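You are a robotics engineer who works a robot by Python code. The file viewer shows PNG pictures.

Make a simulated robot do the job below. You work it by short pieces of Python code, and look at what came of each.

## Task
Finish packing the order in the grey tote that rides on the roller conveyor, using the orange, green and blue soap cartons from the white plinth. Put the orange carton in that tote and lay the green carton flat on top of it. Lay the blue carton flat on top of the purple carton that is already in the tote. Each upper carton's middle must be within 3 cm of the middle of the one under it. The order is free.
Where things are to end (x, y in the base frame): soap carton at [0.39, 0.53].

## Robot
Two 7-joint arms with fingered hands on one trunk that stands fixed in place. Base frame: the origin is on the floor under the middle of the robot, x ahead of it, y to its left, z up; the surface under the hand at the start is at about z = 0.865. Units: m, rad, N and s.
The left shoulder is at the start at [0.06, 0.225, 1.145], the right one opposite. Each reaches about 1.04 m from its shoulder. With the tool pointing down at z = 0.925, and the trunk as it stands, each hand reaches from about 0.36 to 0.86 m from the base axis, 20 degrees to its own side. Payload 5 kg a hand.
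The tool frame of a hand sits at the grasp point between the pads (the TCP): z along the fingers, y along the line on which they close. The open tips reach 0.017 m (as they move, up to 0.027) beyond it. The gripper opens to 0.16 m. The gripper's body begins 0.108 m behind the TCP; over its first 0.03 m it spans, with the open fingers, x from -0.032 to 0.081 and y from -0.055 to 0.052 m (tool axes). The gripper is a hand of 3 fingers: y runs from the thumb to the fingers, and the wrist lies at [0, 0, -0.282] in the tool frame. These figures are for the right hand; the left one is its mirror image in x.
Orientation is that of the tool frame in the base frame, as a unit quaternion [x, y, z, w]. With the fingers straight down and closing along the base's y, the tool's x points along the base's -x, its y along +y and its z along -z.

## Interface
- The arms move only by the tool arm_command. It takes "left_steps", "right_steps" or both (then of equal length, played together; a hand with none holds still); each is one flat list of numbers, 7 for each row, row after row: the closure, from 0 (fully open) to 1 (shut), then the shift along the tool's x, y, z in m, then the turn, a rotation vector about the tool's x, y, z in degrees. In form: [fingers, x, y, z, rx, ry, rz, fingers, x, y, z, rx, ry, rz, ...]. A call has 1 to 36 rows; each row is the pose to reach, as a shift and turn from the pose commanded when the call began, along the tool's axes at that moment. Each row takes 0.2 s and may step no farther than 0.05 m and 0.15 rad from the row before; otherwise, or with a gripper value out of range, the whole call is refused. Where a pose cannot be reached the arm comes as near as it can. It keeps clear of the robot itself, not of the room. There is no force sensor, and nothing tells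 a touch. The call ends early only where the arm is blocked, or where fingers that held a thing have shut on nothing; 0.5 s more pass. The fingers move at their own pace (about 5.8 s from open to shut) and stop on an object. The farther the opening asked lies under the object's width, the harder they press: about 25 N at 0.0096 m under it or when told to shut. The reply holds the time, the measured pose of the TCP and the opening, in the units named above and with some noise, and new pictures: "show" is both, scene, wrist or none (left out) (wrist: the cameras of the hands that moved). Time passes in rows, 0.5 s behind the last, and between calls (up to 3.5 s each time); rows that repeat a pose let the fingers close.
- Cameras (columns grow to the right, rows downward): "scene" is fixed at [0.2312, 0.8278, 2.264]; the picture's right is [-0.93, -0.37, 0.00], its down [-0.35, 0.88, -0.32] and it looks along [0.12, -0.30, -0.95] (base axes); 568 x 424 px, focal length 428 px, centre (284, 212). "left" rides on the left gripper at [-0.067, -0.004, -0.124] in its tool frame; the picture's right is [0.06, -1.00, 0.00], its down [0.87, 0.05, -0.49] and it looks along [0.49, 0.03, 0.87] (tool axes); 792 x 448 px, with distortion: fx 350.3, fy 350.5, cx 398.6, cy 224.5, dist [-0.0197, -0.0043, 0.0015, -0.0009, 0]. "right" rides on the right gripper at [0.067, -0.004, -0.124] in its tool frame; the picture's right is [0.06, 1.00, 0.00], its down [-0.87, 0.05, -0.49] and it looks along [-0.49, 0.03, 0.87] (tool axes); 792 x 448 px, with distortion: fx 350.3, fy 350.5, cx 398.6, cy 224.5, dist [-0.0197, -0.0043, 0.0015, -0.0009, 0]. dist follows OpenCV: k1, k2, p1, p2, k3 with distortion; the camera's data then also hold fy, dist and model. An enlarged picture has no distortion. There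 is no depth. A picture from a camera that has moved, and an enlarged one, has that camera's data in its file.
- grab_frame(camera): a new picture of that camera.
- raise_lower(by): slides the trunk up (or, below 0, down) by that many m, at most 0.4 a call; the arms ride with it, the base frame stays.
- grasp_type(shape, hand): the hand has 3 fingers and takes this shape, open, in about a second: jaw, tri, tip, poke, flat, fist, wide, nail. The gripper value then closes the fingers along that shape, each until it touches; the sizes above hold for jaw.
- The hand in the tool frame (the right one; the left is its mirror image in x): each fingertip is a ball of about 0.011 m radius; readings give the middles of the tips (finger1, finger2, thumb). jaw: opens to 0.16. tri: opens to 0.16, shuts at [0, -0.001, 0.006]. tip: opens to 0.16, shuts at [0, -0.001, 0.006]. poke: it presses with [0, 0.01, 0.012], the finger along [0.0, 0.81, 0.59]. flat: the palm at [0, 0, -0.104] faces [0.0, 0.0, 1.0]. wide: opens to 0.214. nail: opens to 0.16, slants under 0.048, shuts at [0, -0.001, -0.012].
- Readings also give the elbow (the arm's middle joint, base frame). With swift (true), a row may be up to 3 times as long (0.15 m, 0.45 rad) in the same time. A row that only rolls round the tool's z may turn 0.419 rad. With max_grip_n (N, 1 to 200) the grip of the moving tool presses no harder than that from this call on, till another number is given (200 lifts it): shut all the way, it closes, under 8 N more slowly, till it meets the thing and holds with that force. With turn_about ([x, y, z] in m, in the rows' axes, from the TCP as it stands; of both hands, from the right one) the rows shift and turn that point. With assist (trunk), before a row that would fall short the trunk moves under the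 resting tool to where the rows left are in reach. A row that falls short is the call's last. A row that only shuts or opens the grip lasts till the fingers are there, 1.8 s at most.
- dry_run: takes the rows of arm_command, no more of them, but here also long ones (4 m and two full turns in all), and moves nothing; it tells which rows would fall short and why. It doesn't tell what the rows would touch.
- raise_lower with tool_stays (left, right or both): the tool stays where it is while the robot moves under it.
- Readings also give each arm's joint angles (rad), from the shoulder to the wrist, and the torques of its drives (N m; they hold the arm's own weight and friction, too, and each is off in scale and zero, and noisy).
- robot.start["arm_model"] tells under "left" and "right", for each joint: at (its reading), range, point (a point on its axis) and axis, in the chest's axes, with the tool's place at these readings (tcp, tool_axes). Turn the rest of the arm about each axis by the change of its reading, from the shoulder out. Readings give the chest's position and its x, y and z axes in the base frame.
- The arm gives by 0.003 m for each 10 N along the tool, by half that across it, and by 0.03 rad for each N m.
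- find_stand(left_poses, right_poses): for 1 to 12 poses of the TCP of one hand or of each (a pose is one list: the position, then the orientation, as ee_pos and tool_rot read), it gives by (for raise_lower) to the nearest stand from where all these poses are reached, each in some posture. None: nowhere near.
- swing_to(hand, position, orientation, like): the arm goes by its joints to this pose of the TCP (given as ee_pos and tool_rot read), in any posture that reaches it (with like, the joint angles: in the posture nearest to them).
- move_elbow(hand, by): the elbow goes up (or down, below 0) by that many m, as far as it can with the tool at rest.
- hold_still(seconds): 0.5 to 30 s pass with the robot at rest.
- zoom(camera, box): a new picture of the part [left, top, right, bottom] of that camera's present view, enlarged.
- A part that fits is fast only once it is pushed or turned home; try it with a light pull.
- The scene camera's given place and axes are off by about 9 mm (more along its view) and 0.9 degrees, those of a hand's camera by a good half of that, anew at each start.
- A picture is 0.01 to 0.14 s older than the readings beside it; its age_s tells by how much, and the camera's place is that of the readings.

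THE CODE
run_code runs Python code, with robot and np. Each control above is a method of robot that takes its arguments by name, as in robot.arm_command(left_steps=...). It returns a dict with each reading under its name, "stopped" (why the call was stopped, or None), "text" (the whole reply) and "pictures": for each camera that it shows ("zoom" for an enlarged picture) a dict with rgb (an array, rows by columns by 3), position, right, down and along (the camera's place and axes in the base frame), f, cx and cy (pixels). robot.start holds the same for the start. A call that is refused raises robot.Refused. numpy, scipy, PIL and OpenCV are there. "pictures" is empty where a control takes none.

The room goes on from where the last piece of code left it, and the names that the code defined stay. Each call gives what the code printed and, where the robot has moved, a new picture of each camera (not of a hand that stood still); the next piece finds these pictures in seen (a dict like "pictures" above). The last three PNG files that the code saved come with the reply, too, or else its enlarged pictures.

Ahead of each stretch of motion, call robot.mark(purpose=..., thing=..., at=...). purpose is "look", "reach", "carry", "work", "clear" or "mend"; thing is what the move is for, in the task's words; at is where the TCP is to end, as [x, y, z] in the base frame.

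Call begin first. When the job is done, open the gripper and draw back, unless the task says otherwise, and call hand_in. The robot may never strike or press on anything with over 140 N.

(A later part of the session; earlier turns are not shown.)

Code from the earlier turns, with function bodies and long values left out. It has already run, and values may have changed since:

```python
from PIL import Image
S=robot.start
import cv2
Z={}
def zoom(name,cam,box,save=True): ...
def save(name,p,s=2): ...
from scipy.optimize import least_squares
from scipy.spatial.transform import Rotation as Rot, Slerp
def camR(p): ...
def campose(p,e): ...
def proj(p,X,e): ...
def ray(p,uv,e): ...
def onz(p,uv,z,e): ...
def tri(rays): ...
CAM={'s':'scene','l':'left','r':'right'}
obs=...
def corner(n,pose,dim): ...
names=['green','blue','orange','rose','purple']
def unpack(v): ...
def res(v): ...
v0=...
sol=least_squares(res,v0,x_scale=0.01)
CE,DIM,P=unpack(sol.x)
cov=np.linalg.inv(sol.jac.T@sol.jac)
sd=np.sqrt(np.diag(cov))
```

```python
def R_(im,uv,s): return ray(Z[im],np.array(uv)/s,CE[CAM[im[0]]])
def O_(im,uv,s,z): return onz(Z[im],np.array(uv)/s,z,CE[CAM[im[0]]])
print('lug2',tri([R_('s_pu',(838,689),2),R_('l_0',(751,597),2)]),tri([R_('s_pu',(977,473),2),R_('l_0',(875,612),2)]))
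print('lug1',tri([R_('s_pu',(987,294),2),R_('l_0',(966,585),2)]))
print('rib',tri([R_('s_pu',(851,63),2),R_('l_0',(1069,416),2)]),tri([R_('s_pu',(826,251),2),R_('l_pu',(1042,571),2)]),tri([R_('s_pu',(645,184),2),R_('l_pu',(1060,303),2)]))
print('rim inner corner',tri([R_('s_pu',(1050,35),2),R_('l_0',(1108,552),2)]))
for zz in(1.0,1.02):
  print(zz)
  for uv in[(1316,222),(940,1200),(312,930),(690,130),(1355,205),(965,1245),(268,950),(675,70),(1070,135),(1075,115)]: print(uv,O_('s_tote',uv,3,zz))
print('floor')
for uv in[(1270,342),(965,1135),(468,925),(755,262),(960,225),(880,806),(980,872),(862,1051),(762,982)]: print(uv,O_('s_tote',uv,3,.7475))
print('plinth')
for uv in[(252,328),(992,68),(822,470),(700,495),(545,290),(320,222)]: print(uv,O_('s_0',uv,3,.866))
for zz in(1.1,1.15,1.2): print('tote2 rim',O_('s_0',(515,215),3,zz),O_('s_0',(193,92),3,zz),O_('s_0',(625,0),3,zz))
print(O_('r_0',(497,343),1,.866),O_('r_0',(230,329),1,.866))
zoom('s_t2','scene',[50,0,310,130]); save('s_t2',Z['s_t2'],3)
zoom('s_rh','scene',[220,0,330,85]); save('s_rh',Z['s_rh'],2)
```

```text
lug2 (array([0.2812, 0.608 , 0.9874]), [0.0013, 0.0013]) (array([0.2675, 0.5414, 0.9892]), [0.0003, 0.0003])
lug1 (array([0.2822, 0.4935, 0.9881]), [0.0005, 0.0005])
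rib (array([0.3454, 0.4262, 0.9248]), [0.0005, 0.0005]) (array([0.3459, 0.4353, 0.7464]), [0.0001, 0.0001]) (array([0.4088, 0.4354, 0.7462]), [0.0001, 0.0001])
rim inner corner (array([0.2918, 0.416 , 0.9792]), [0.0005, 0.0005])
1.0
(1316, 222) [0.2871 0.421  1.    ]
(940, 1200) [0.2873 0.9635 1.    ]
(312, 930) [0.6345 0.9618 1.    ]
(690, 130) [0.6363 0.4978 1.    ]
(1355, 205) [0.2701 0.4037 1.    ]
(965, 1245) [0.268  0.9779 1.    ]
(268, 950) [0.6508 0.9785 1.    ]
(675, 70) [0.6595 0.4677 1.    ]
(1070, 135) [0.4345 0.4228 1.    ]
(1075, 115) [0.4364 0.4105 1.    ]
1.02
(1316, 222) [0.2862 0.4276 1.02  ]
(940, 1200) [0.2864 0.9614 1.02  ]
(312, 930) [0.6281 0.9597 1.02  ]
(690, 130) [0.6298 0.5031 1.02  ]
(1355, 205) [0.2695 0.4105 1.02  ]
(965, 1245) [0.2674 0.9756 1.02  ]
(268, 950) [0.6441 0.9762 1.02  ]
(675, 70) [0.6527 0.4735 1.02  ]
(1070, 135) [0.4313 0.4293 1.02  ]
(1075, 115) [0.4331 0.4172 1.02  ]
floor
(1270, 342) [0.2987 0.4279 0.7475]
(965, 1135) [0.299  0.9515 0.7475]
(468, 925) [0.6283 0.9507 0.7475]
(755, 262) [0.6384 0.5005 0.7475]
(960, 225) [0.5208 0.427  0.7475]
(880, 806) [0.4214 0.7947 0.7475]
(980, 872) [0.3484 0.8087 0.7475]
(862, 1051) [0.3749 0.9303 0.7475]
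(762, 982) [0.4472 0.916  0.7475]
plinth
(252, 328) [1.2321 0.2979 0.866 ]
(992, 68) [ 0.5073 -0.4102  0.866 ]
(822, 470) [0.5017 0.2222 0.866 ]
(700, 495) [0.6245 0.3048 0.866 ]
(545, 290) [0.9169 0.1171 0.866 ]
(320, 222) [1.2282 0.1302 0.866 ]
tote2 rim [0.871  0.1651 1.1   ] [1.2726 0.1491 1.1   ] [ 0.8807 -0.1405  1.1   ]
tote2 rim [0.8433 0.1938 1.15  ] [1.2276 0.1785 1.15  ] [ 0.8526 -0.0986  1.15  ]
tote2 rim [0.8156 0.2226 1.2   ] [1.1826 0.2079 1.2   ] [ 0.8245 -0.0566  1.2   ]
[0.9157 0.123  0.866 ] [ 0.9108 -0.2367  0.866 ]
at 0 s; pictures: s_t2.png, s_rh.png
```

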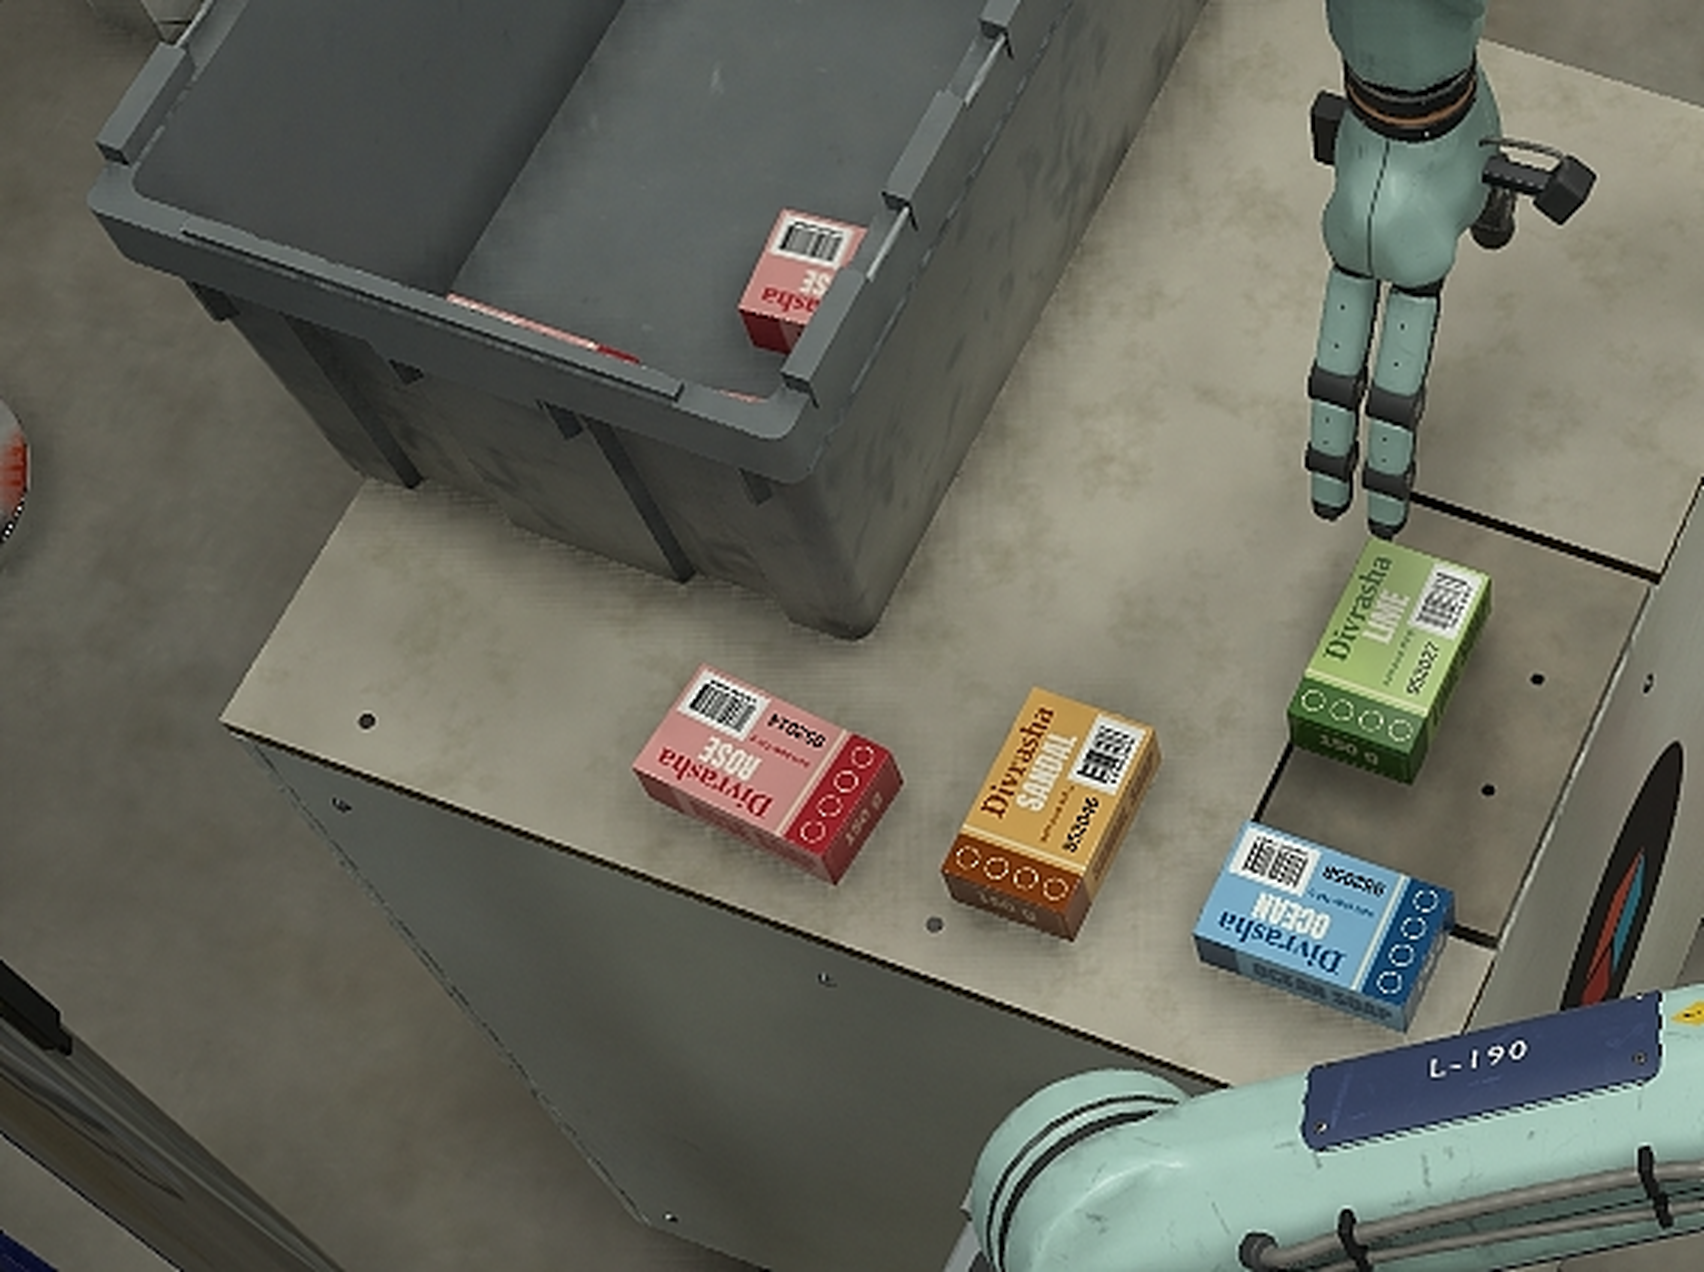

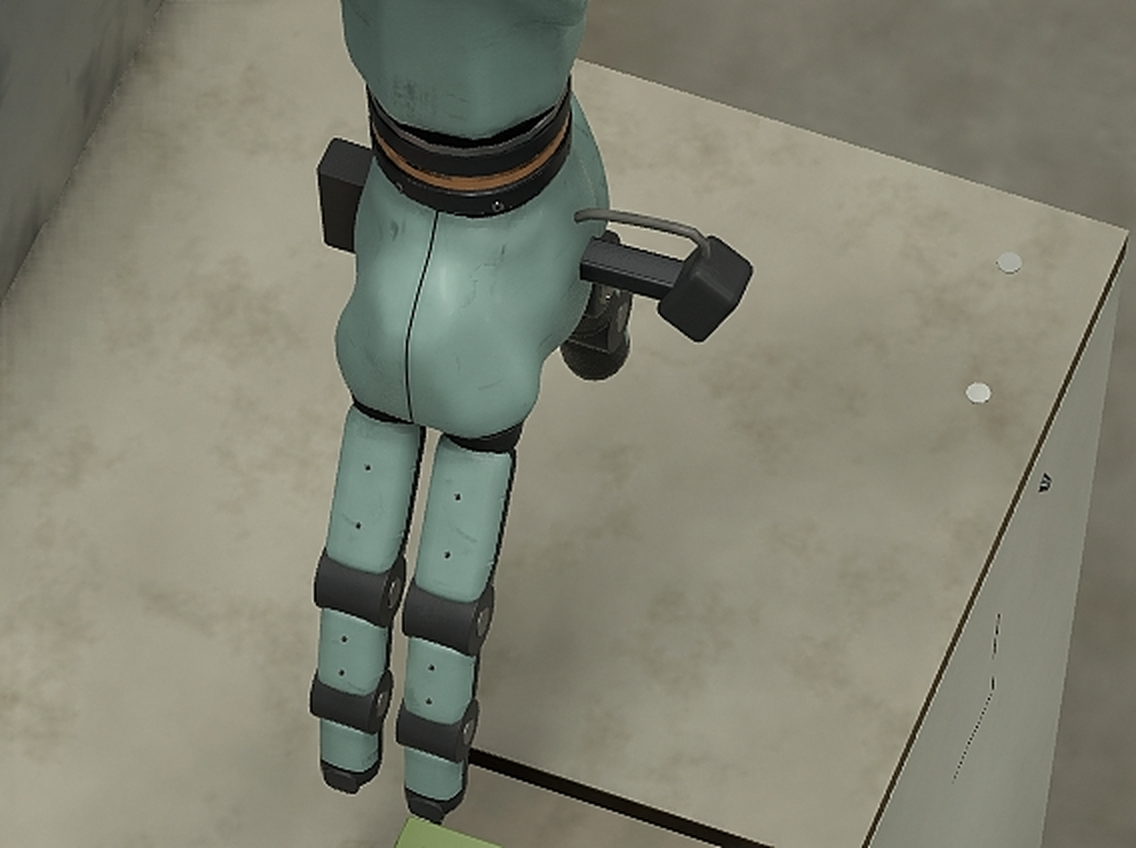

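```python
R0=Rot.from_quat([0,1,0,0])
def Ry(deg): return Rot.from_euler('z',deg,degrees=True)*R0
CMD={'left':(np.array(S['left_ee_pos']),Rot.from_quat(S['left_tool_rot'])),'right':(np.array(S['right_ee_pos']),Rot.from_quat(S['right_tool_rot']))}
def rows(hand,traj):
    p0,r0=CMD[hand]; out=[]
    for g,p,r in traj:
        out+=[float(g)]+[float(a) for a in r0.inv().apply(np.array(p)-p0)]+[float(a) for a in (r0.inv()*r).as_rotvec(degrees=True)]
    return out
def dry(hand,traj):
    r=robot.dry_run(**{hand+'_steps':rows(hand,traj)}); print(r['text']); return r
g=.35
dry('left',[(g,[.593,.202,1.05],Ry(0)),(g,[.593,.202,.895],Ry(0)),(g,[.593,.202,1.08],Ry(10)),(g,[.395,.528,1.08],Ry(95)),(g,[.395,.528,.81],Ry(95)),(g,[.395,.528,1.08],Ry(95)),(g,[.76,.192,1.06],Ry(90)),(g,[.76,.192,.895],Ry(90)),(g,[.72,.22,1.08],Ry(90)),(g,[.52,.66,1.08],Ry(90)),(g,[.52,.66,.775],Ry(90))])
dry('left',[(g,[.52,.66,1.08],Ry(90)),(g,[.52,.66,.775],Ry(90)),(g,[.52,.66,1.08],Ry(90)),(g,[.623,.033,1.05],Ry(90)),(g,[.623,.033,.895],Ry(90)),(g,[.623,.1,1.08],Ry(90)),(g,[.52,.66,1.08],Ry(90)),(g,[.52,.66,.81],Ry(90))])
AM=S['arm_model']
def fk(hand,q,chest=np.array([0.0005,0.0005,1.145])):
    m=AM[hand]; R=np.eye(3); t=np.zeros(3); pts=[]
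    for i in range(7):
        a=np.array(m['axis'][i]); a=a/np.linalg.norm(a); p=np.array(m['point'][i])
        pts.append(R@p+t+chest)
        Ri=Rot.from_rotvec(a*(q[i]-m['at'][i])).as_matrix()
        t=t+R@(p-Ri@p); R=R@Ri
    return R@np.array(m['tcp'])+t+chest, Rot.from_matrix(R@np.array(m['tool_axes']).T), np.array(pts)
def ik(hand,p,r,q0):
    def f(q):
        a,b,_=fk(hand,q); return np.r_[(a-p)*100,(b*r.inv()).as_rotvec()*30,(q-q0)*.05]
    return least_squares(f,q0).x
q=np.array(S['left_joint angles'])
for p,y in[([.593,.202,.895],0),([.395,.528,1.08],95),([.395,.528,.81],95),([.76,.192,1.06],90),([.76,.192,.895],90),([.52,.66,1.08],90),([.52,.66,.775],90),([.623,.033,1.05],90),([.623,.033,.895],90)]:
    q=ik('left',np.array(p),Ry(y),q); print(p,y,q,fk('left',q)[2][3])
```

```text
every row is in reach
left fingertips at the last pose, as now bent (base frame): [[0.429, 0.675, 0.769], [0.429, 0.645, 0.769], [0.612, 0.66, 0.77]]
left hand would fall short: row 4, 5, 6 (row 4: the arm would meet the other arm; short by 0.026 m and 0.0 rad; another posture of the arm reaches the last pose; with assist the robot looks for a place from which the rows are in reach)
left fingertips at the last pose, as now bent (base frame): [[0.429, 0.675, 0.804], [0.429, 0.645, 0.804], [0.612, 0.66, 0.805]]
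[0.593, 0.202, 0.895] 0 [-0.1495  0.7086 -0.1204  1.7909 -0.6388  0.8277  1.7428] [0.3486 0.2847 1.4213]
[0.395, 0.528, 1.08] 95 [ 0.1313  0.0362 -0.4422  1.9117 -0.6569  1.2061  2.4711] [0.1075 0.3839 1.5131]
[0.395, 0.528, 0.81] 95 [ 0.4697  0.5312 -0.3282  2.0692 -0.382   0.3922  2.6507] [0.2645 0.448  1.4126]
[0.76, 0.192, 1.06] 90 [-0.2526  0.9771 -0.3092  0.7859 -0.6191  1.715   2.7048] [0.4058 0.2194 1.3537]
[0.76, 0.192, 0.895] 90 [-0.1754  1.0938 -0.2604  0.9941 -0.4917  1.2838  2.8987] [0.4305 0.2249 1.306 ]
[0.52, 0.66, 1.08] 90 [ 0.3898  0.481  -0.391   1.1934 -0.5252  1.5037  2.0015] [0.2561 0.4321 1.431 ]
[0.52, 0.66, 0.775] 90 [ 0.593   0.8582 -0.2894  1.3495 -0.2681  0.8269  2.2026] [0.3265 0.4865 1.2993]
[0.623, 0.033, 1.05] 90 [-0.6001  0.7528 -0.3081  1.4243 -0.5007  1.3179  3.1959] [0.316  0.166  1.4518]
[0.623, 0.033, 0.895] 90 [-0.5116  0.9353 -0.2814  1.5475 -0.3932  0.9319  3.3325] [0.3669 0.1465 1.3956]
at 0 s; pictures: scene
```

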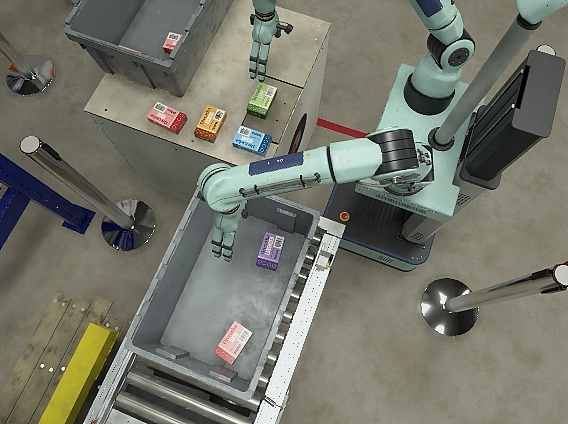

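```python
def curve(wps,rad):
    wps=[np.array(w,float) for w in wps]; pts=[wps[0]]
    if np.isscalar(rad): rad=[rad]*(len(wps)-2)
    for i in range(1,len(wps)-1):
        a,b,c=wps[i-1],wps[i],wps[i+1]; r=rad[i-1]
        r1,r2=(r,r) if np.isscalar(r) else r
        la,lc=np.linalg.norm(a-b),np.linalg.norm(c-b)
        p=b+(a-b)/la*min(r1,la if i==1 else la/2); q=b+(c-b)/lc*min(r2,lc if i==len(wps)-2 else lc/2)
        for t in np.linspace(0,1,30): pts.append((1-t)**2*p+2*t*(1-t)*b+t*t*q)
    pts.append(wps[-1]); pts=np.array(pts)
    s=np.r_[0,np.cumsum(np.linalg.norm(np.diff(pts,axis=0),axis=1))]; return pts,s
def timing(L,vmax,a0,a1):
    s=np.linspace(0,L,2001); m=(s[1:]+s[:-1])/2
    v=np.minimum(vmax,np.minimum(np.sqrt(2*a0*m),np.sqrt(2*a1*(L-m))))
    t=np.r_[0,np.cumsum(np.diff(s)/v)]; n=int(np.ceil(t[-1]/.2))
    return np.interp(np.arange(1,n+1)/n*t[-1],t,s)
def plan(hand,wps,rend,g,rad=.08,vmax=.23,a0=.45,a1=.3,turn=(0,1),start=None):
    p0,r0=start or CMD[hand]; pts,s=curve([p0]+list(wps),rad); ss=timing(s[-1],vmax,a0,a1)
    rv=(r0.inv()*rend).as_rotvec(); out=[]
    for x in ss:
        u=np.clip((x/s[-1]-turn[0])/(turn[1]-turn[0]),0,1)
        out.append((g,np.array([np.interp(x,s,pts[:,k]) for k in range(3)]),r0*Rot.from_rotvec(rv*u)))
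    return out
def check(hand,tr,show=True):
    p,r=CMD[hand]; mx=[0,0]
    for g,a,b in tr:
        d=np.linalg.norm(a-p); an=(r.inv()*b).magnitude(); mx=[max(mx[0],d),max(mx[1],an)]
        if show: print(round(g,2),a,round(d,3),round(an,3))
        p,r=a,b
    print(len(tr),'rows',mx); return mx[0]<=.05 and mx[1]<=.15 and len(tr)<=36
LAST=None
def go(left=None,right=None,**kw):
    global LAST
    a={}
    if left: a['left_steps']=rows('left',left)
    if right: a['right_steps']=rows('right',right)
    r=robot.arm_command(**a,**kw); LAST=r
    for h,t in(('left',left),('right',right)):
        if t: CMD[h]=(np.array(t[-1][1]),t[-1][2])
    print(r['text']); return r
GO=0.35
tr=plan('left',[[.7607,.1918,1.10],[.7607,.1918,.975]],Ry(-90),GO,rad=[(.18,.11)],turn=(0,.95))
ok=check('left',tr); d=dry('left',tr+[(GO,[.7607,.1918,.895],Ry(-90))])
if ok and 'every row is in reach' in d['text']:
    robot.mark(purpose='reach',thing='orange soap carton',at=[.7607,.1918,.897])
    go(left=tr)
```

```text
0.35 [0.4694 0.5657 1.1485] 0.009 0.027
0.35 [0.4852 0.5454 1.1458] 0.026 0.075
0.35 [0.5103 0.5132 1.1417] 0.041 0.12
0.35 [0.5373 0.4786 1.1372] 0.044 0.129
0.35 [0.5643 0.4439 1.1327] 0.044 0.129
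0.35 [0.5913 0.4093 1.1282] 0.044 0.129
0.35 [0.6182 0.3747 1.1237] 0.044 0.129
0.35 [0.6452 0.34   1.1192] 0.044 0.129
0.35 [0.6721 0.3055 1.1136] 0.044 0.129
0.35 [0.6985 0.2716 1.1035] 0.044 0.129
0.35 [0.7236 0.2395 1.0868] 0.044 0.129
0.35 [0.745  0.212  1.0601] 0.044 0.129
0.35 [0.7572 0.1963 1.0264] 0.039 0.115
0.35 [0.7605 0.192  0.9986] 0.028 0.07
0.35 [0.7607 0.1918 0.9813] 0.017 0.0
0.35 [0.7607 0.1918 0.975 ] 0.006 0.0
16 rows [np.float64(0.04413157132134662), 0.12923255698530245]
every row is in reach
left fingertips at the last pose, as now bent (base frame): [[0.851, 0.176, 0.889], [0.851, 0.206, 0.889], [0.668, 0.191, 0.89]]
time_s: 3.8
left_ee_pos: [0.7605, 0.1912, 0.9734]
left_tool_rot: [0.708, 0.706, 0.002, -0.001]
left_width: 0.1024
left_shape: jaw
left_fingertips: [[-0.0146, 0.0628, 0.0072], [0.0151, 0.0619, 0.007], [0.0004, -0.0643, 0.0052]]
left_joint angles: [-0.01, 1.012, 0.215, 0.934, -1.009, 1.546, -0.15]
left_joint torques: [-11.83, -29.92, 5.18, -8.3, 0.19, -0.07, 0.14]
left_elbow: [0.4203, 0.276, 1.3177]
right_ee_pos: [0.6157, -0.032, 1.0782]
right_tool_rot: [0.001, 1.0, 0.0, -0.001]
right_width: 0.16
right_shape: jaw
right_fingertips: [[0.0151, 0.0896, 0.0071], [-0.0155, 0.0895, 0.0073], [0.0002, -0.0924, 0.006]]
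right_joint angles: [-0.543, 0.703, -0.18, 1.414, -0.62, 1.395, -1.468]
right_joint torques: [-10.82, -27.32, 2.88, -9.79, 0.13, 0.08, -0.2]
right_elbow: [0.3144, -0.1875, 1.4611]
left joints allow a turn about the tool's z of: [2.793, -4.538]
trunk travel left (down, up): [-0.533, 0.057]
chest position: [0.002, 0.0008, 1.1456]
chest axes: [[1.0, 0.0, -0.0002], [0.0, 1.0, -0.0001], [0.0002, 0.0001, 1.0]]
at 4 s; pictures: scene, left
```

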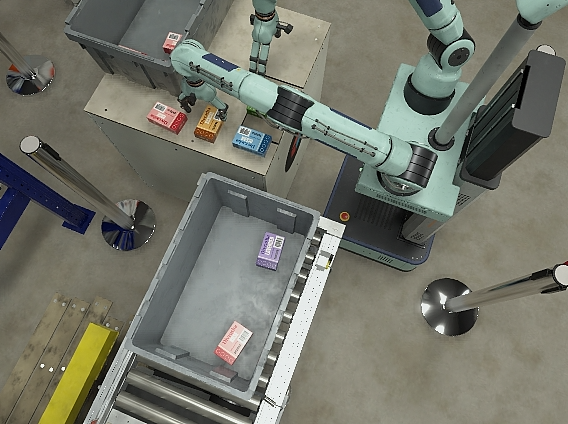

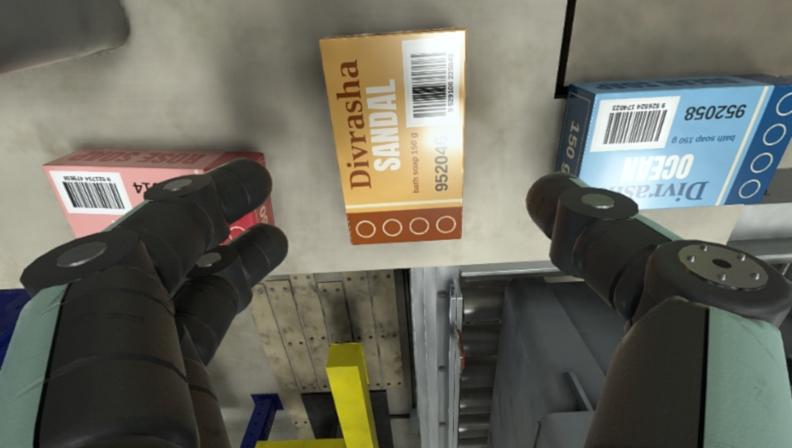

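```python
def overlay(name,p,cam,poses,s=2):
    im=cv2.resize(np.ascontiguousarray(p['rgb']),None,fx=s,fy=s,interpolation=cv2.INTER_CUBIC)
    for po in poses:
        for c in['TL','TR','BR','BL','TLb','TRb','BRb','BLb']:
            uv=proj(p,corner(c,po,DIM),CE[cam])[0]*s
            if np.abs(uv).max()<5000: cv2.circle(im,(int(uv[0]),int(uv[1])),3,(0,255,0) if c.endswith('b') else (255,0,255),-1)
    Image.fromarray(im).save(name+'.png')
Z['l_1']=seen['left']; overlay('l_1',Z['l_1'],'left',[P['orange'],P['blue'],P['rose']])
```

```text
at 4 s; pictures: l_1.png
```

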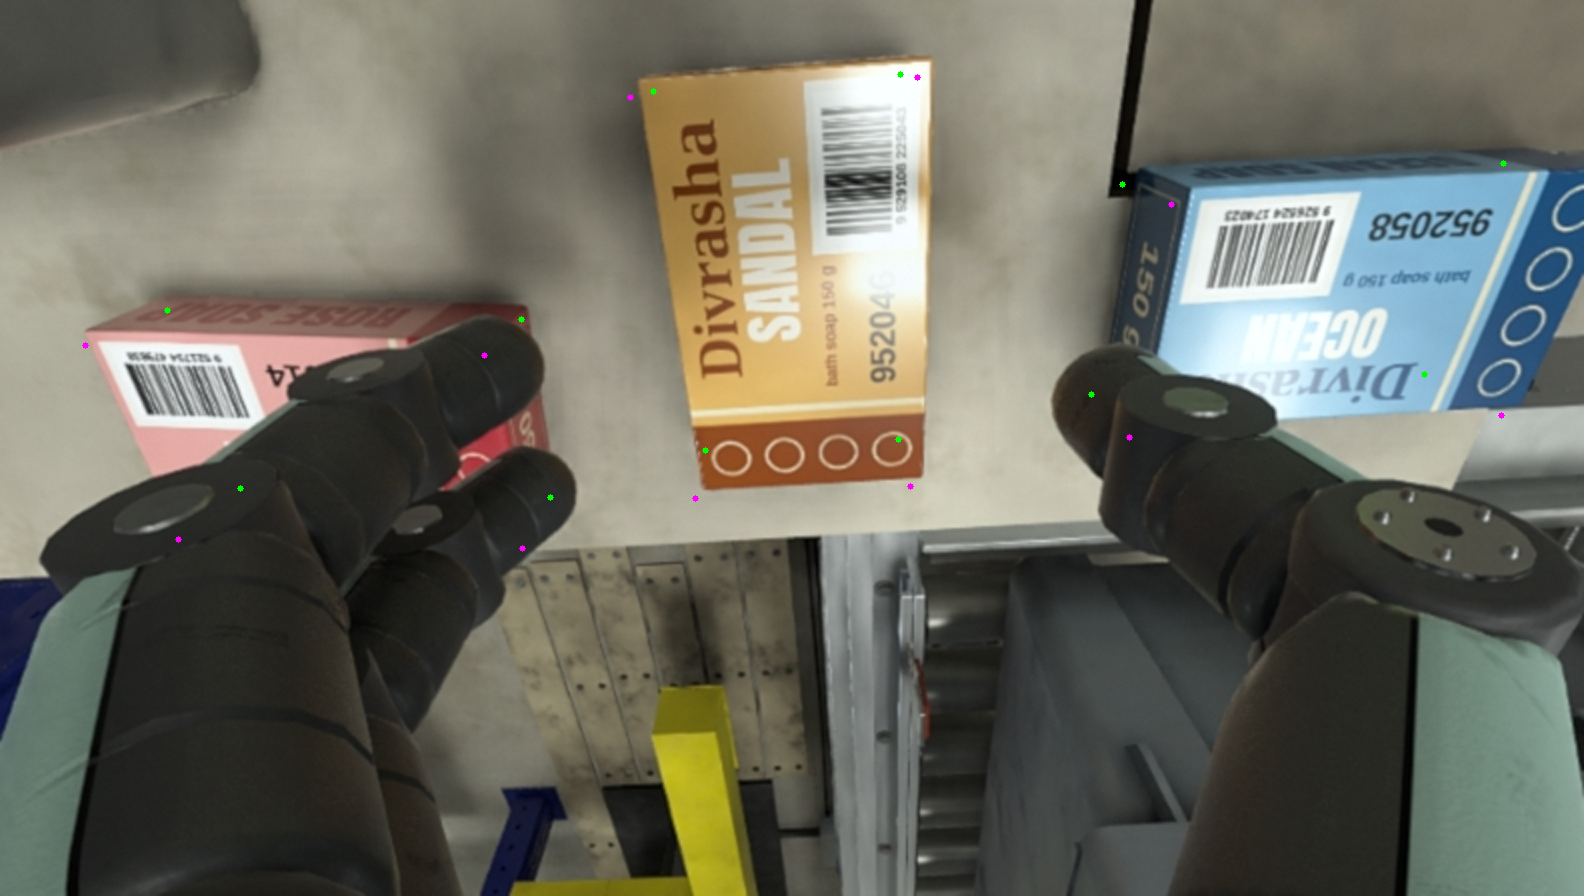

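```python
obs[('l_1','orange')]=dict(TR=(638,80),BR=(933,60),BL=(923,477),TL=(703,489))
obs[('l_1','blue')]=dict(BR=(1191,188),BRb=(1139,169),TL=(1522,405),BLb=(1524,149))
obs[('l_1','rose')]=dict(BR=(85,333),BRb=(167,299),BLb=(527,306))
def refit():
    global sol,CE,DIM,P
    sol=least_squares(res,sol.x,x_scale=0.01,loss='soft_l1',f_scale=2); CE,DIM,P=unpack(sol.x)
    sd=np.sqrt(np.diag(np.linalg.inv(sol.jac.T@sol.jac)))
    print(np.sqrt(np.mean(sol.fun**2)),np.abs(sol.fun).max()); print(CE,DIM)
    for i,n in enumerate(names): print(n,P[n],np.degrees(P[n][3]),sd[21+4*i:25+4*i])
refit()
```

```text
0.6945280665516711 3.430572628392241
{'scene': array([ 0.0037,  0.0064, -0.0002, -0.0086,  0.0041,  0.0061]), 'left': array([ 0.0017,  0.0012,  0.0034, -0.0038,  0.0031,  0.0022]), 'right': array([-0.002 , -0.002 , -0.0027,  0.0023,  0.0016, -0.    ])} [0.1224 0.0731 0.0328]
green [ 0.6184  0.0324  0.8667 -1.5697] -89.93695452422018 [0.0014 0.0015 0.0028 0.0044]
blue [0.5887 0.2009 0.8669 0.0041] 0.2331180115617272 [0.0011 0.0009 0.0028 0.0044]
orange [ 0.7567  0.1911  0.8658 -1.5713] -90.02639621358244 [0.002  0.0014 0.0028 0.0044]
rose [ 0.914   0.2261  0.8667 -0.0996] -5.708957957983252 [0.0029 0.002  0.0028 0.0048]
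purple [ 0.3908  0.5274  0.746  -1.4775] -84.65211054183953 [0.0014 0.0018 0.0042 0.0044]
at 4 s; pictures: none, as the robot has not moved
```

```python
ZG=0.891
pg=np.array([.7567,.1911,ZG])
tr=plan('left',[[pg[0],pg[1],.94],pg],Ry(-90),GO,rad=.02,vmax=.15,a1=.25)
tr+=[(1,pg,Ry(-90))]
check('left',tr); r=go(left=tr,max_grip_n=15)
```

```text
0.35 [0.7599 0.1917 0.9682] 0.007 0.0
0.35 [0.7579 0.1913 0.9486] 0.02 0.0
0.35 [0.7567 0.1911 0.9241] 0.025 0.0
0.35 [0.7567 0.1911 0.9059] 0.018 0.0
0.35 [0.7567 0.1911 0.8948] 0.011 0.0
0.35 [0.7567 0.1911 0.891 ] 0.004 0.0
1 [0.7567 0.1911 0.891 ] 0.0 0.0
7 rows [np.float64(0.024540981991762693), 0]
time_s: 8.9
left_ee_pos: [0.7579, 0.1879, 0.9097]
left_tool_rot: [0.713, 0.701, -0.015, -0.014]
left_width: 0.0459
left_shape: jaw
left_fingertips: [[-0.0147, 0.009, 0.0057], [0.0151, 0.0074, 0.0059], [-0.0005, -0.0662, 0.0032]]
left_joint angles: [0.01, 1.119, 0.195, 0.892, -0.983, 1.503, -0.162]
left_joint torques: [-5.05, -7.74, 1.06, 0.52, 0.12, -2.37, 0.29]
left_elbow: [0.4404, 0.2692, 1.2768]
right_ee_pos: [0.6126, -0.0315, 1.0788]
right_tool_rot: [0.001, 1.0, 0.0, 0.0]
right_width: 0.16
right_shape: jaw
right_fingertips: [[0.0151, 0.0896, 0.0071], [-0.0155, 0.0895, 0.0073], [0.0002, -0.0924, 0.006]]
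right_joint angles: [-0.543, 0.703, -0.18, 1.414, -0.62, 1.395, -1.468]
right_joint torques: [-11.03, -27.19, 3.23, -9.54, 0.19, 0.1, -0.21]
right_elbow: [0.3144, -0.1875, 1.4611]
left joints allow a turn about the tool's z of: [2.967, -4.189]
trunk travel left (down, up): [-0.533, 0.057]
chest position: [-0.0013, 0.0001, 1.1454]
chest axes: [[1.0, 0.0001, 0.002], [-0.0001, 1.0, 0.0004], [-0.002, -0.0004, 1.0]]
at 9 s; pictures: scene, left
```

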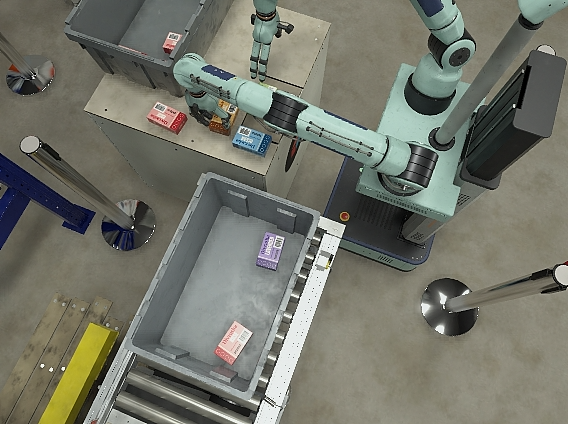

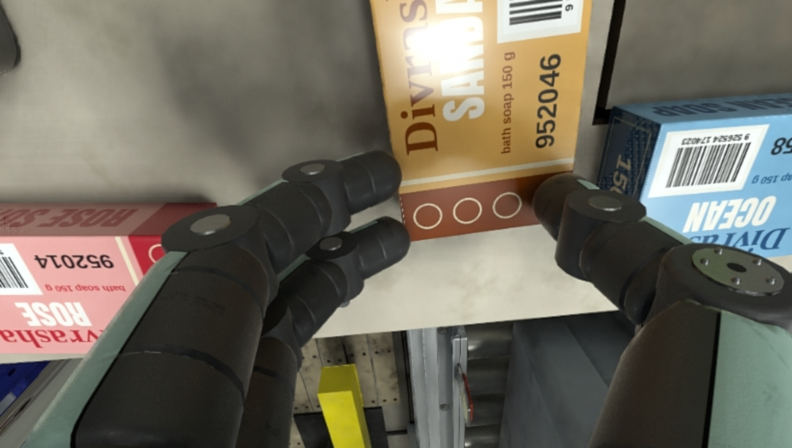

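```python
print(r['stopped'])
Z['l_2']=seen['left']; overlay('l_2',Z['l_2'],'left',[P['orange'],P['blue'],P['rose']])
zoom('s_2','scene',[150,60,290,165]); overlay('s_2',Z['s_2'],'scene',[P['orange'],P['blue'],P['rose'],P['green']])
```

```text
None
at 9 s; pictures: l_2.png, s_2.png
```

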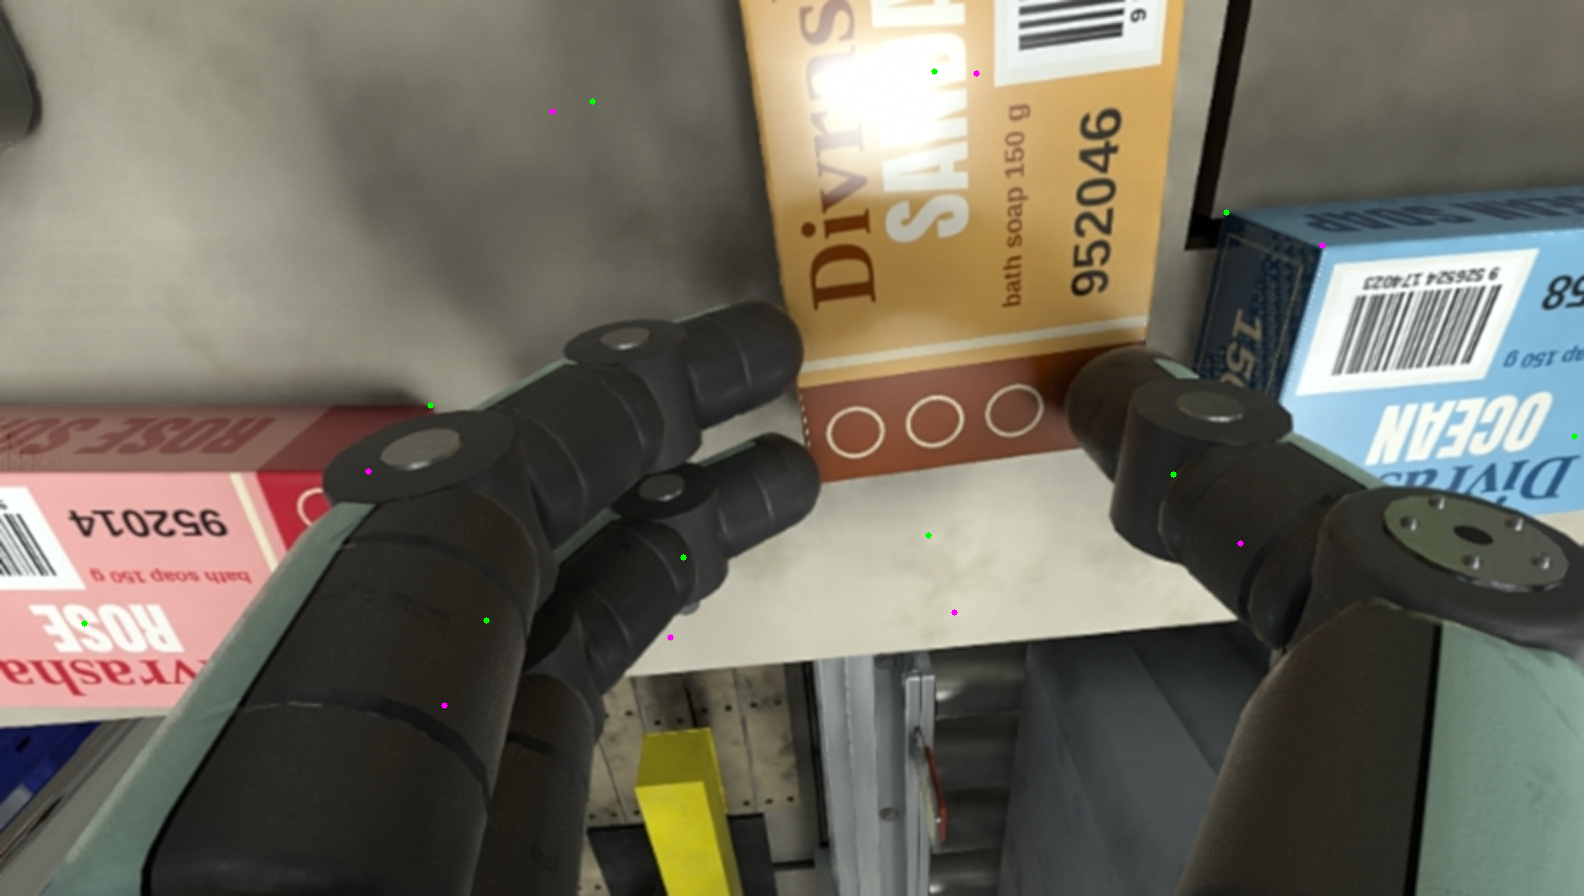

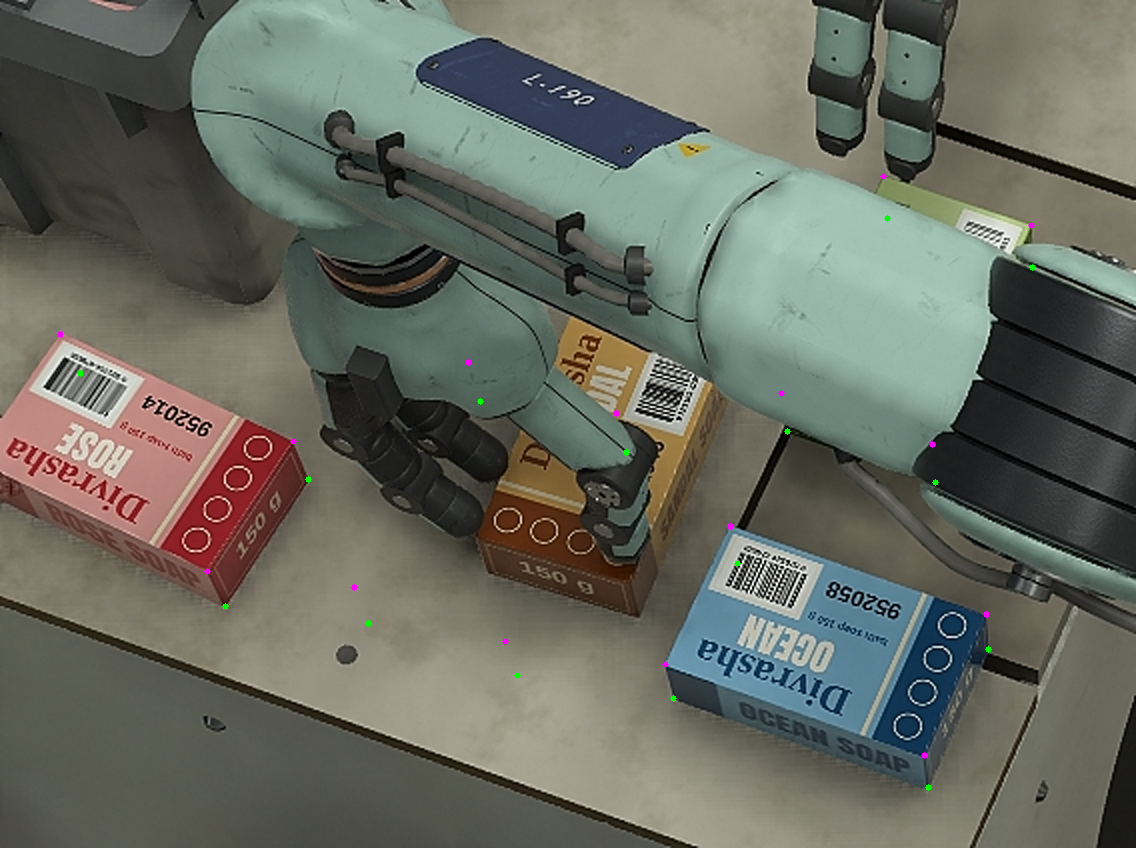

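```python
def fitone(ob,p0,zfix=None):
    def f(v):
        r=[]
        for (im,s),d in ob.items():
            for c,uv in d.items(): r+=list(proj(Z[im],corner(c,v,DIM),CE[CAM[im[0]]])[0]-np.array(uv)/s)
        if zfix is not None: r.append((v[2]-zfix)/.0005)
        return np.array(r)
    so=least_squares(f,p0,x_scale=.01); print('pose',so.x,np.degrees(so.x[3]),'rms',np.sqrt(np.mean(so.fun**2))); return so.x
PO=fitone({('s_2',2):dict(TL=(477,537),BL=(635,587),BLb=(639,617),TLb=(488,572))},P['orange'],zfix=.866)
print(O_('l_2',(741,0),2,.899),O_('l_2',(797,390),2,.899),O_('l_2',(1183,0),2,.899),O_('l_2',(1146,340),2,.899),O_('l_2',(830,481),2,.899),O_('l_2',(1080,448),2,.899))
for n,po in(('o',PO),('b',P['blue']),('g',P['green'])): print(n,[corner(c,po,DIM)[:2] for c in('TL','TR','BR','BL')])
```

```text
pose [ 0.7191  0.1468  0.866  -1.5262] -87.44679092148465 rms 0.989729722538259
[0.7591 0.1161 0.899 ] [0.7556 0.1861 0.899 ] [0.6856 0.1211 0.899 ] [0.6824 0.1818 0.899 ] [0.7499 0.2092 0.899 ] [0.6934 0.2065 0.899 ]
o [array([0.7528, 0.2095]), array([0.7583, 0.0873]), array([0.6853, 0.084 ]), array([0.6798, 0.2063])]
b [array([0.5273, 0.2372]), array([0.6497, 0.2377]), array([0.65  , 0.1646]), array([0.5276, 0.1641])]
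g [array([0.6549, 0.0937]), array([ 0.655 , -0.0287]), array([ 0.5819, -0.0288]), array([0.5818, 0.0936])]
at 9 s; pictures: none, as the robot has not moved
```

```python
GO=0.40
yaw=np.degrees(PO[3])
p0=CMD['left'][0]
tr=plan('left',[[p0[0],p0[1],.95],[PO[0],PO[1],.945]],Ry(yaw),GO,rad=[(.022,.03)],vmax=.07,a0=.3,a1=.2,turn=(.4,1))
ok=check('left',tr); d=dry('left',tr+[(GO,[PO[0],PO[1],ZG],Ry(yaw))])
if ok and 'every row is in reach' in d['text']:
    robot.mark(purpose='mend',thing='orange soap carton',at=[float(PO[0]),float(PO[1]),ZG])
    r=go(left=tr); print(r['stopped'])
```

```text
0.4 [0.7567 0.1911 0.8962] 0.005 0.0
0.4 [0.7567 0.1911 0.9085] 0.012 0.0
0.4 [0.7567 0.1911 0.9211] 0.013 0.0
0.4 [0.7563 0.1906 0.9337] 0.013 0.0
0.4 [0.7518 0.1854 0.9439] 0.012 0.009
0.4 [0.7441 0.1762 0.9475] 0.013 0.009
0.4 [0.7359 0.1666 0.9472] 0.013 0.009
0.4 [0.7278 0.157  0.9462] 0.013 0.009
0.4 [0.7213 0.1494 0.9453] 0.01 0.007
0.4 [0.7191 0.1468 0.945 ] 0.004 0.002
10 rows [np.float64(0.012633437744486962), 0.008784895871938292]
every row is in reach
left fingertips at the last pose, as now bent (base frame): [[0.729, 0.132, 0.885], [0.725, 0.162, 0.885], [0.653, 0.143, 0.888]]
time_s: 11.4
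left_ee_pos: [0.719, 0.1463, 0.9454]
left_tool_rot: [0.693, 0.721, 0.001, -0.002]
left_width: 0.0965
left_shape: jaw
left_fingertips: [[-0.0154, 0.058, 0.0055], [0.0157, 0.0573, 0.0067], [-0.0007, -0.0598, 0.0051]]
left_joint angles: [-0.03, 0.953, 0.236, 1.194, -0.981, 1.358, 0.119]
left_joint torques: [-11.92, -27.54, 5.69, -8.34, 0.21, 0.1, 0.05]
left_elbow: [0.4115, 0.2784, 1.3429]
right_ee_pos: [0.6148, -0.0307, 1.0786]
right_tool_rot: [0.001, 1.0, 0.0, -0.001]
right_width: 0.16
right_shape: jaw
right_fingertips: [[0.0151, 0.0896, 0.0071], [-0.0155, 0.0895, 0.0073], [0.0002, -0.0924, 0.006]]
right_joint angles: [-0.543, 0.703, -0.18, 1.414, -0.62, 1.395, -1.468]
right_joint torques: [-10.93, -27.52, 3.2, -9.54, 0.11, 0.01, -0.12]
right_elbow: [0.3144, -0.1875, 1.4611]
left joints allow a turn about the tool's z of: [3.142, -4.189]
trunk travel left (down, up): [-0.533, 0.057]
chest position: [-0.0003, 0.0004, 1.1444]
chest axes: [[1.0, 0.0001, -0.0002], [-0.0001, 1.0, -0.0001], [0.0002, 0.0001, 1.0]]
None
at 11 s; pictures: scene, left
```

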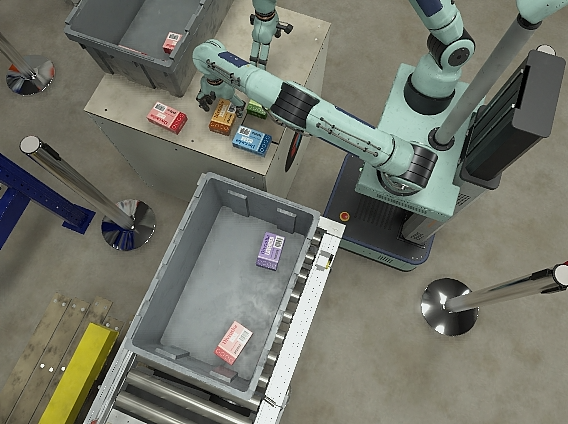

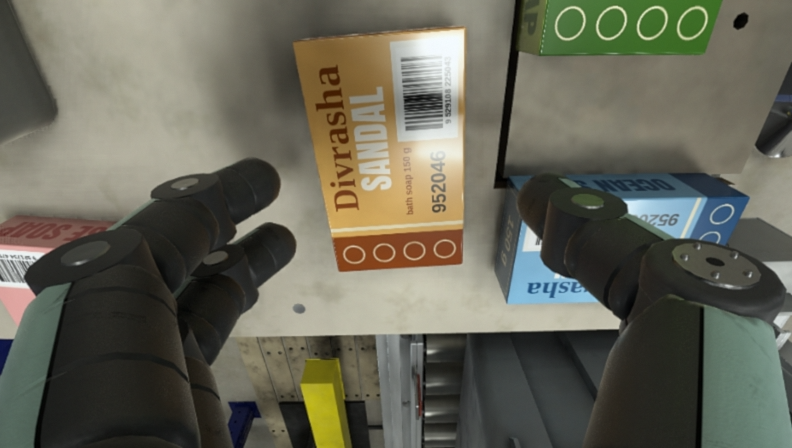

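```python
Z['l_3']=seen['left']
PO2=fitone({('l_3',1):dict(TR=(293,42),BR=(467,27),BL=(463,264),TL=(338,271))},PO)
overlay('l_3',Z['l_3'],'left',[PO2,P['blue'],P['green']])
```

```text
pose [ 0.7211  0.1456  0.8672 -1.5185] -87.00191224605831 rms 0.6387115064463462
at 11 s; pictures: l_3.png
```

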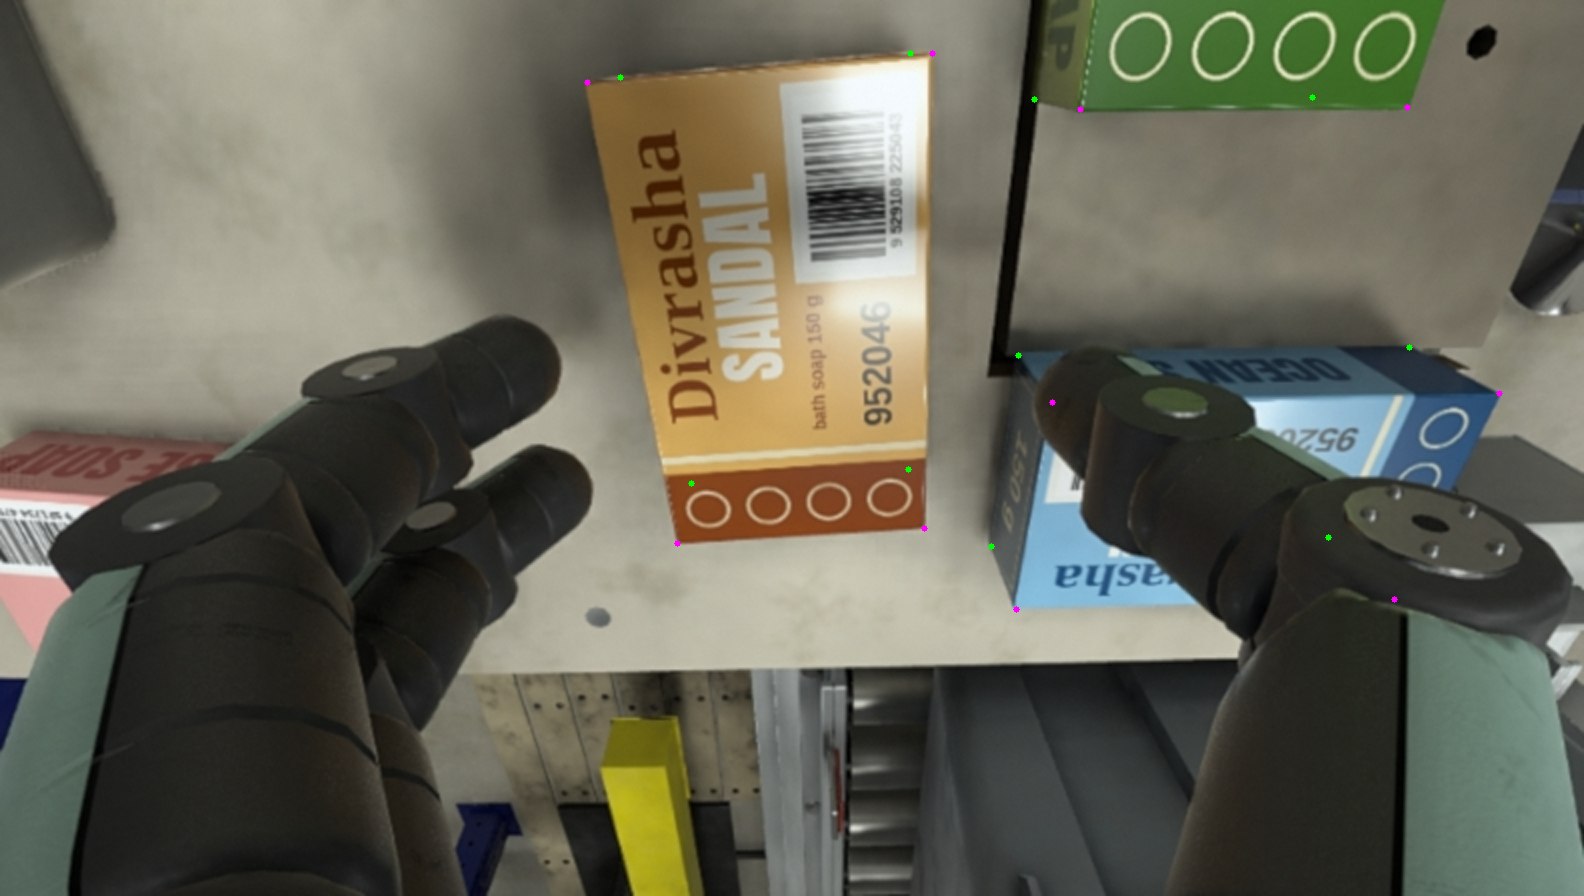

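```python
def grasp(pg,rot,g):
    p0=CMD['left'][0]
    tr=plan('left',[[pg[0],pg[1],(p0[2]+pg[2])/2+.005],pg],rot,g,rad=.015,vmax=.13,a1=.22,turn=(0,.5))
    assert check('left',tr,False)
    r=robot.arm_command(left_steps=rows('left',tr)); CMD['left']=(np.array(pg),rot)
    e=np.array(r['left_ee_pos'])-pg; print('err',e,r['left_joint torques'],r['stopped'])
    if np.linalg.norm(e)<.004 and not r['stopped']:
        return go(left=[(1,pg,rot)],max_grip_n=15)
pg=np.array([PO2[0]+.0005,PO2[1],ZG])
robot.mark(purpose='reach',thing='orange soap carton',at=[float(a) for a in pg])
r=grasp(pg,Ry(-87.2),GO)
```

```text
5 rows [np.float64(0.018398475334786595), 0.002928427429107961]
err [ 0.0013 -0.0008 -0.0006] [-12.55, -28.17, 5.74, -8.05, 0.14, 0.08, 0.03] None
time_s: 14.7
left_ee_pos: [0.723, 0.1445, 0.8901]
left_tool_rot: [0.69, 0.724, 0.0, -0.002]
left_width: 0.069
left_shape: jaw
left_fingertips: [[-0.015, 0.044, 0.006], [0.0148, 0.0448, 0.0062], [0.0002, -0.0464, 0.0051]]
left_joint angles: [-0.01, 1.026, 0.22, 1.203, -0.972, 1.258, 0.178]
left_joint torques: [-12.12, -29.42, 5.85, -7.86, 0.09, -0.06, 0.15]
left_elbow: [0.4235, 0.2746, 1.3158]
right_ee_pos: [0.6148, -0.0308, 1.0783]
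right_tool_rot: [0.001, 1.0, 0.0, -0.001]
right_width: 0.16
right_shape: jaw
right_fingertips: [[0.0151, 0.0896, 0.0071], [-0.0155, 0.0895, 0.0073], [0.0002, -0.0924, 0.006]]
right_joint angles: [-0.543, 0.703, -0.178, 1.414, -0.62, 1.395, -1.468]
right_joint torques: [-10.74, -27.03, 3.44, -9.52, 0.11, 0.04, -0.21]
right_elbow: [0.3144, -0.1875, 1.4611]
left joints allow a turn about the tool's z of: [3.142, -4.014]
trunk travel left (down, up): [-0.533, 0.057]
chest position: [-0.0003, 0.0004, 1.1444]
chest axes: [[1.0, 0.0, -0.0002], [0.0, 1.0, -0.0001], [0.0002, 0.0001, 1.0]]
at 15 s; pictures: scene, left
```

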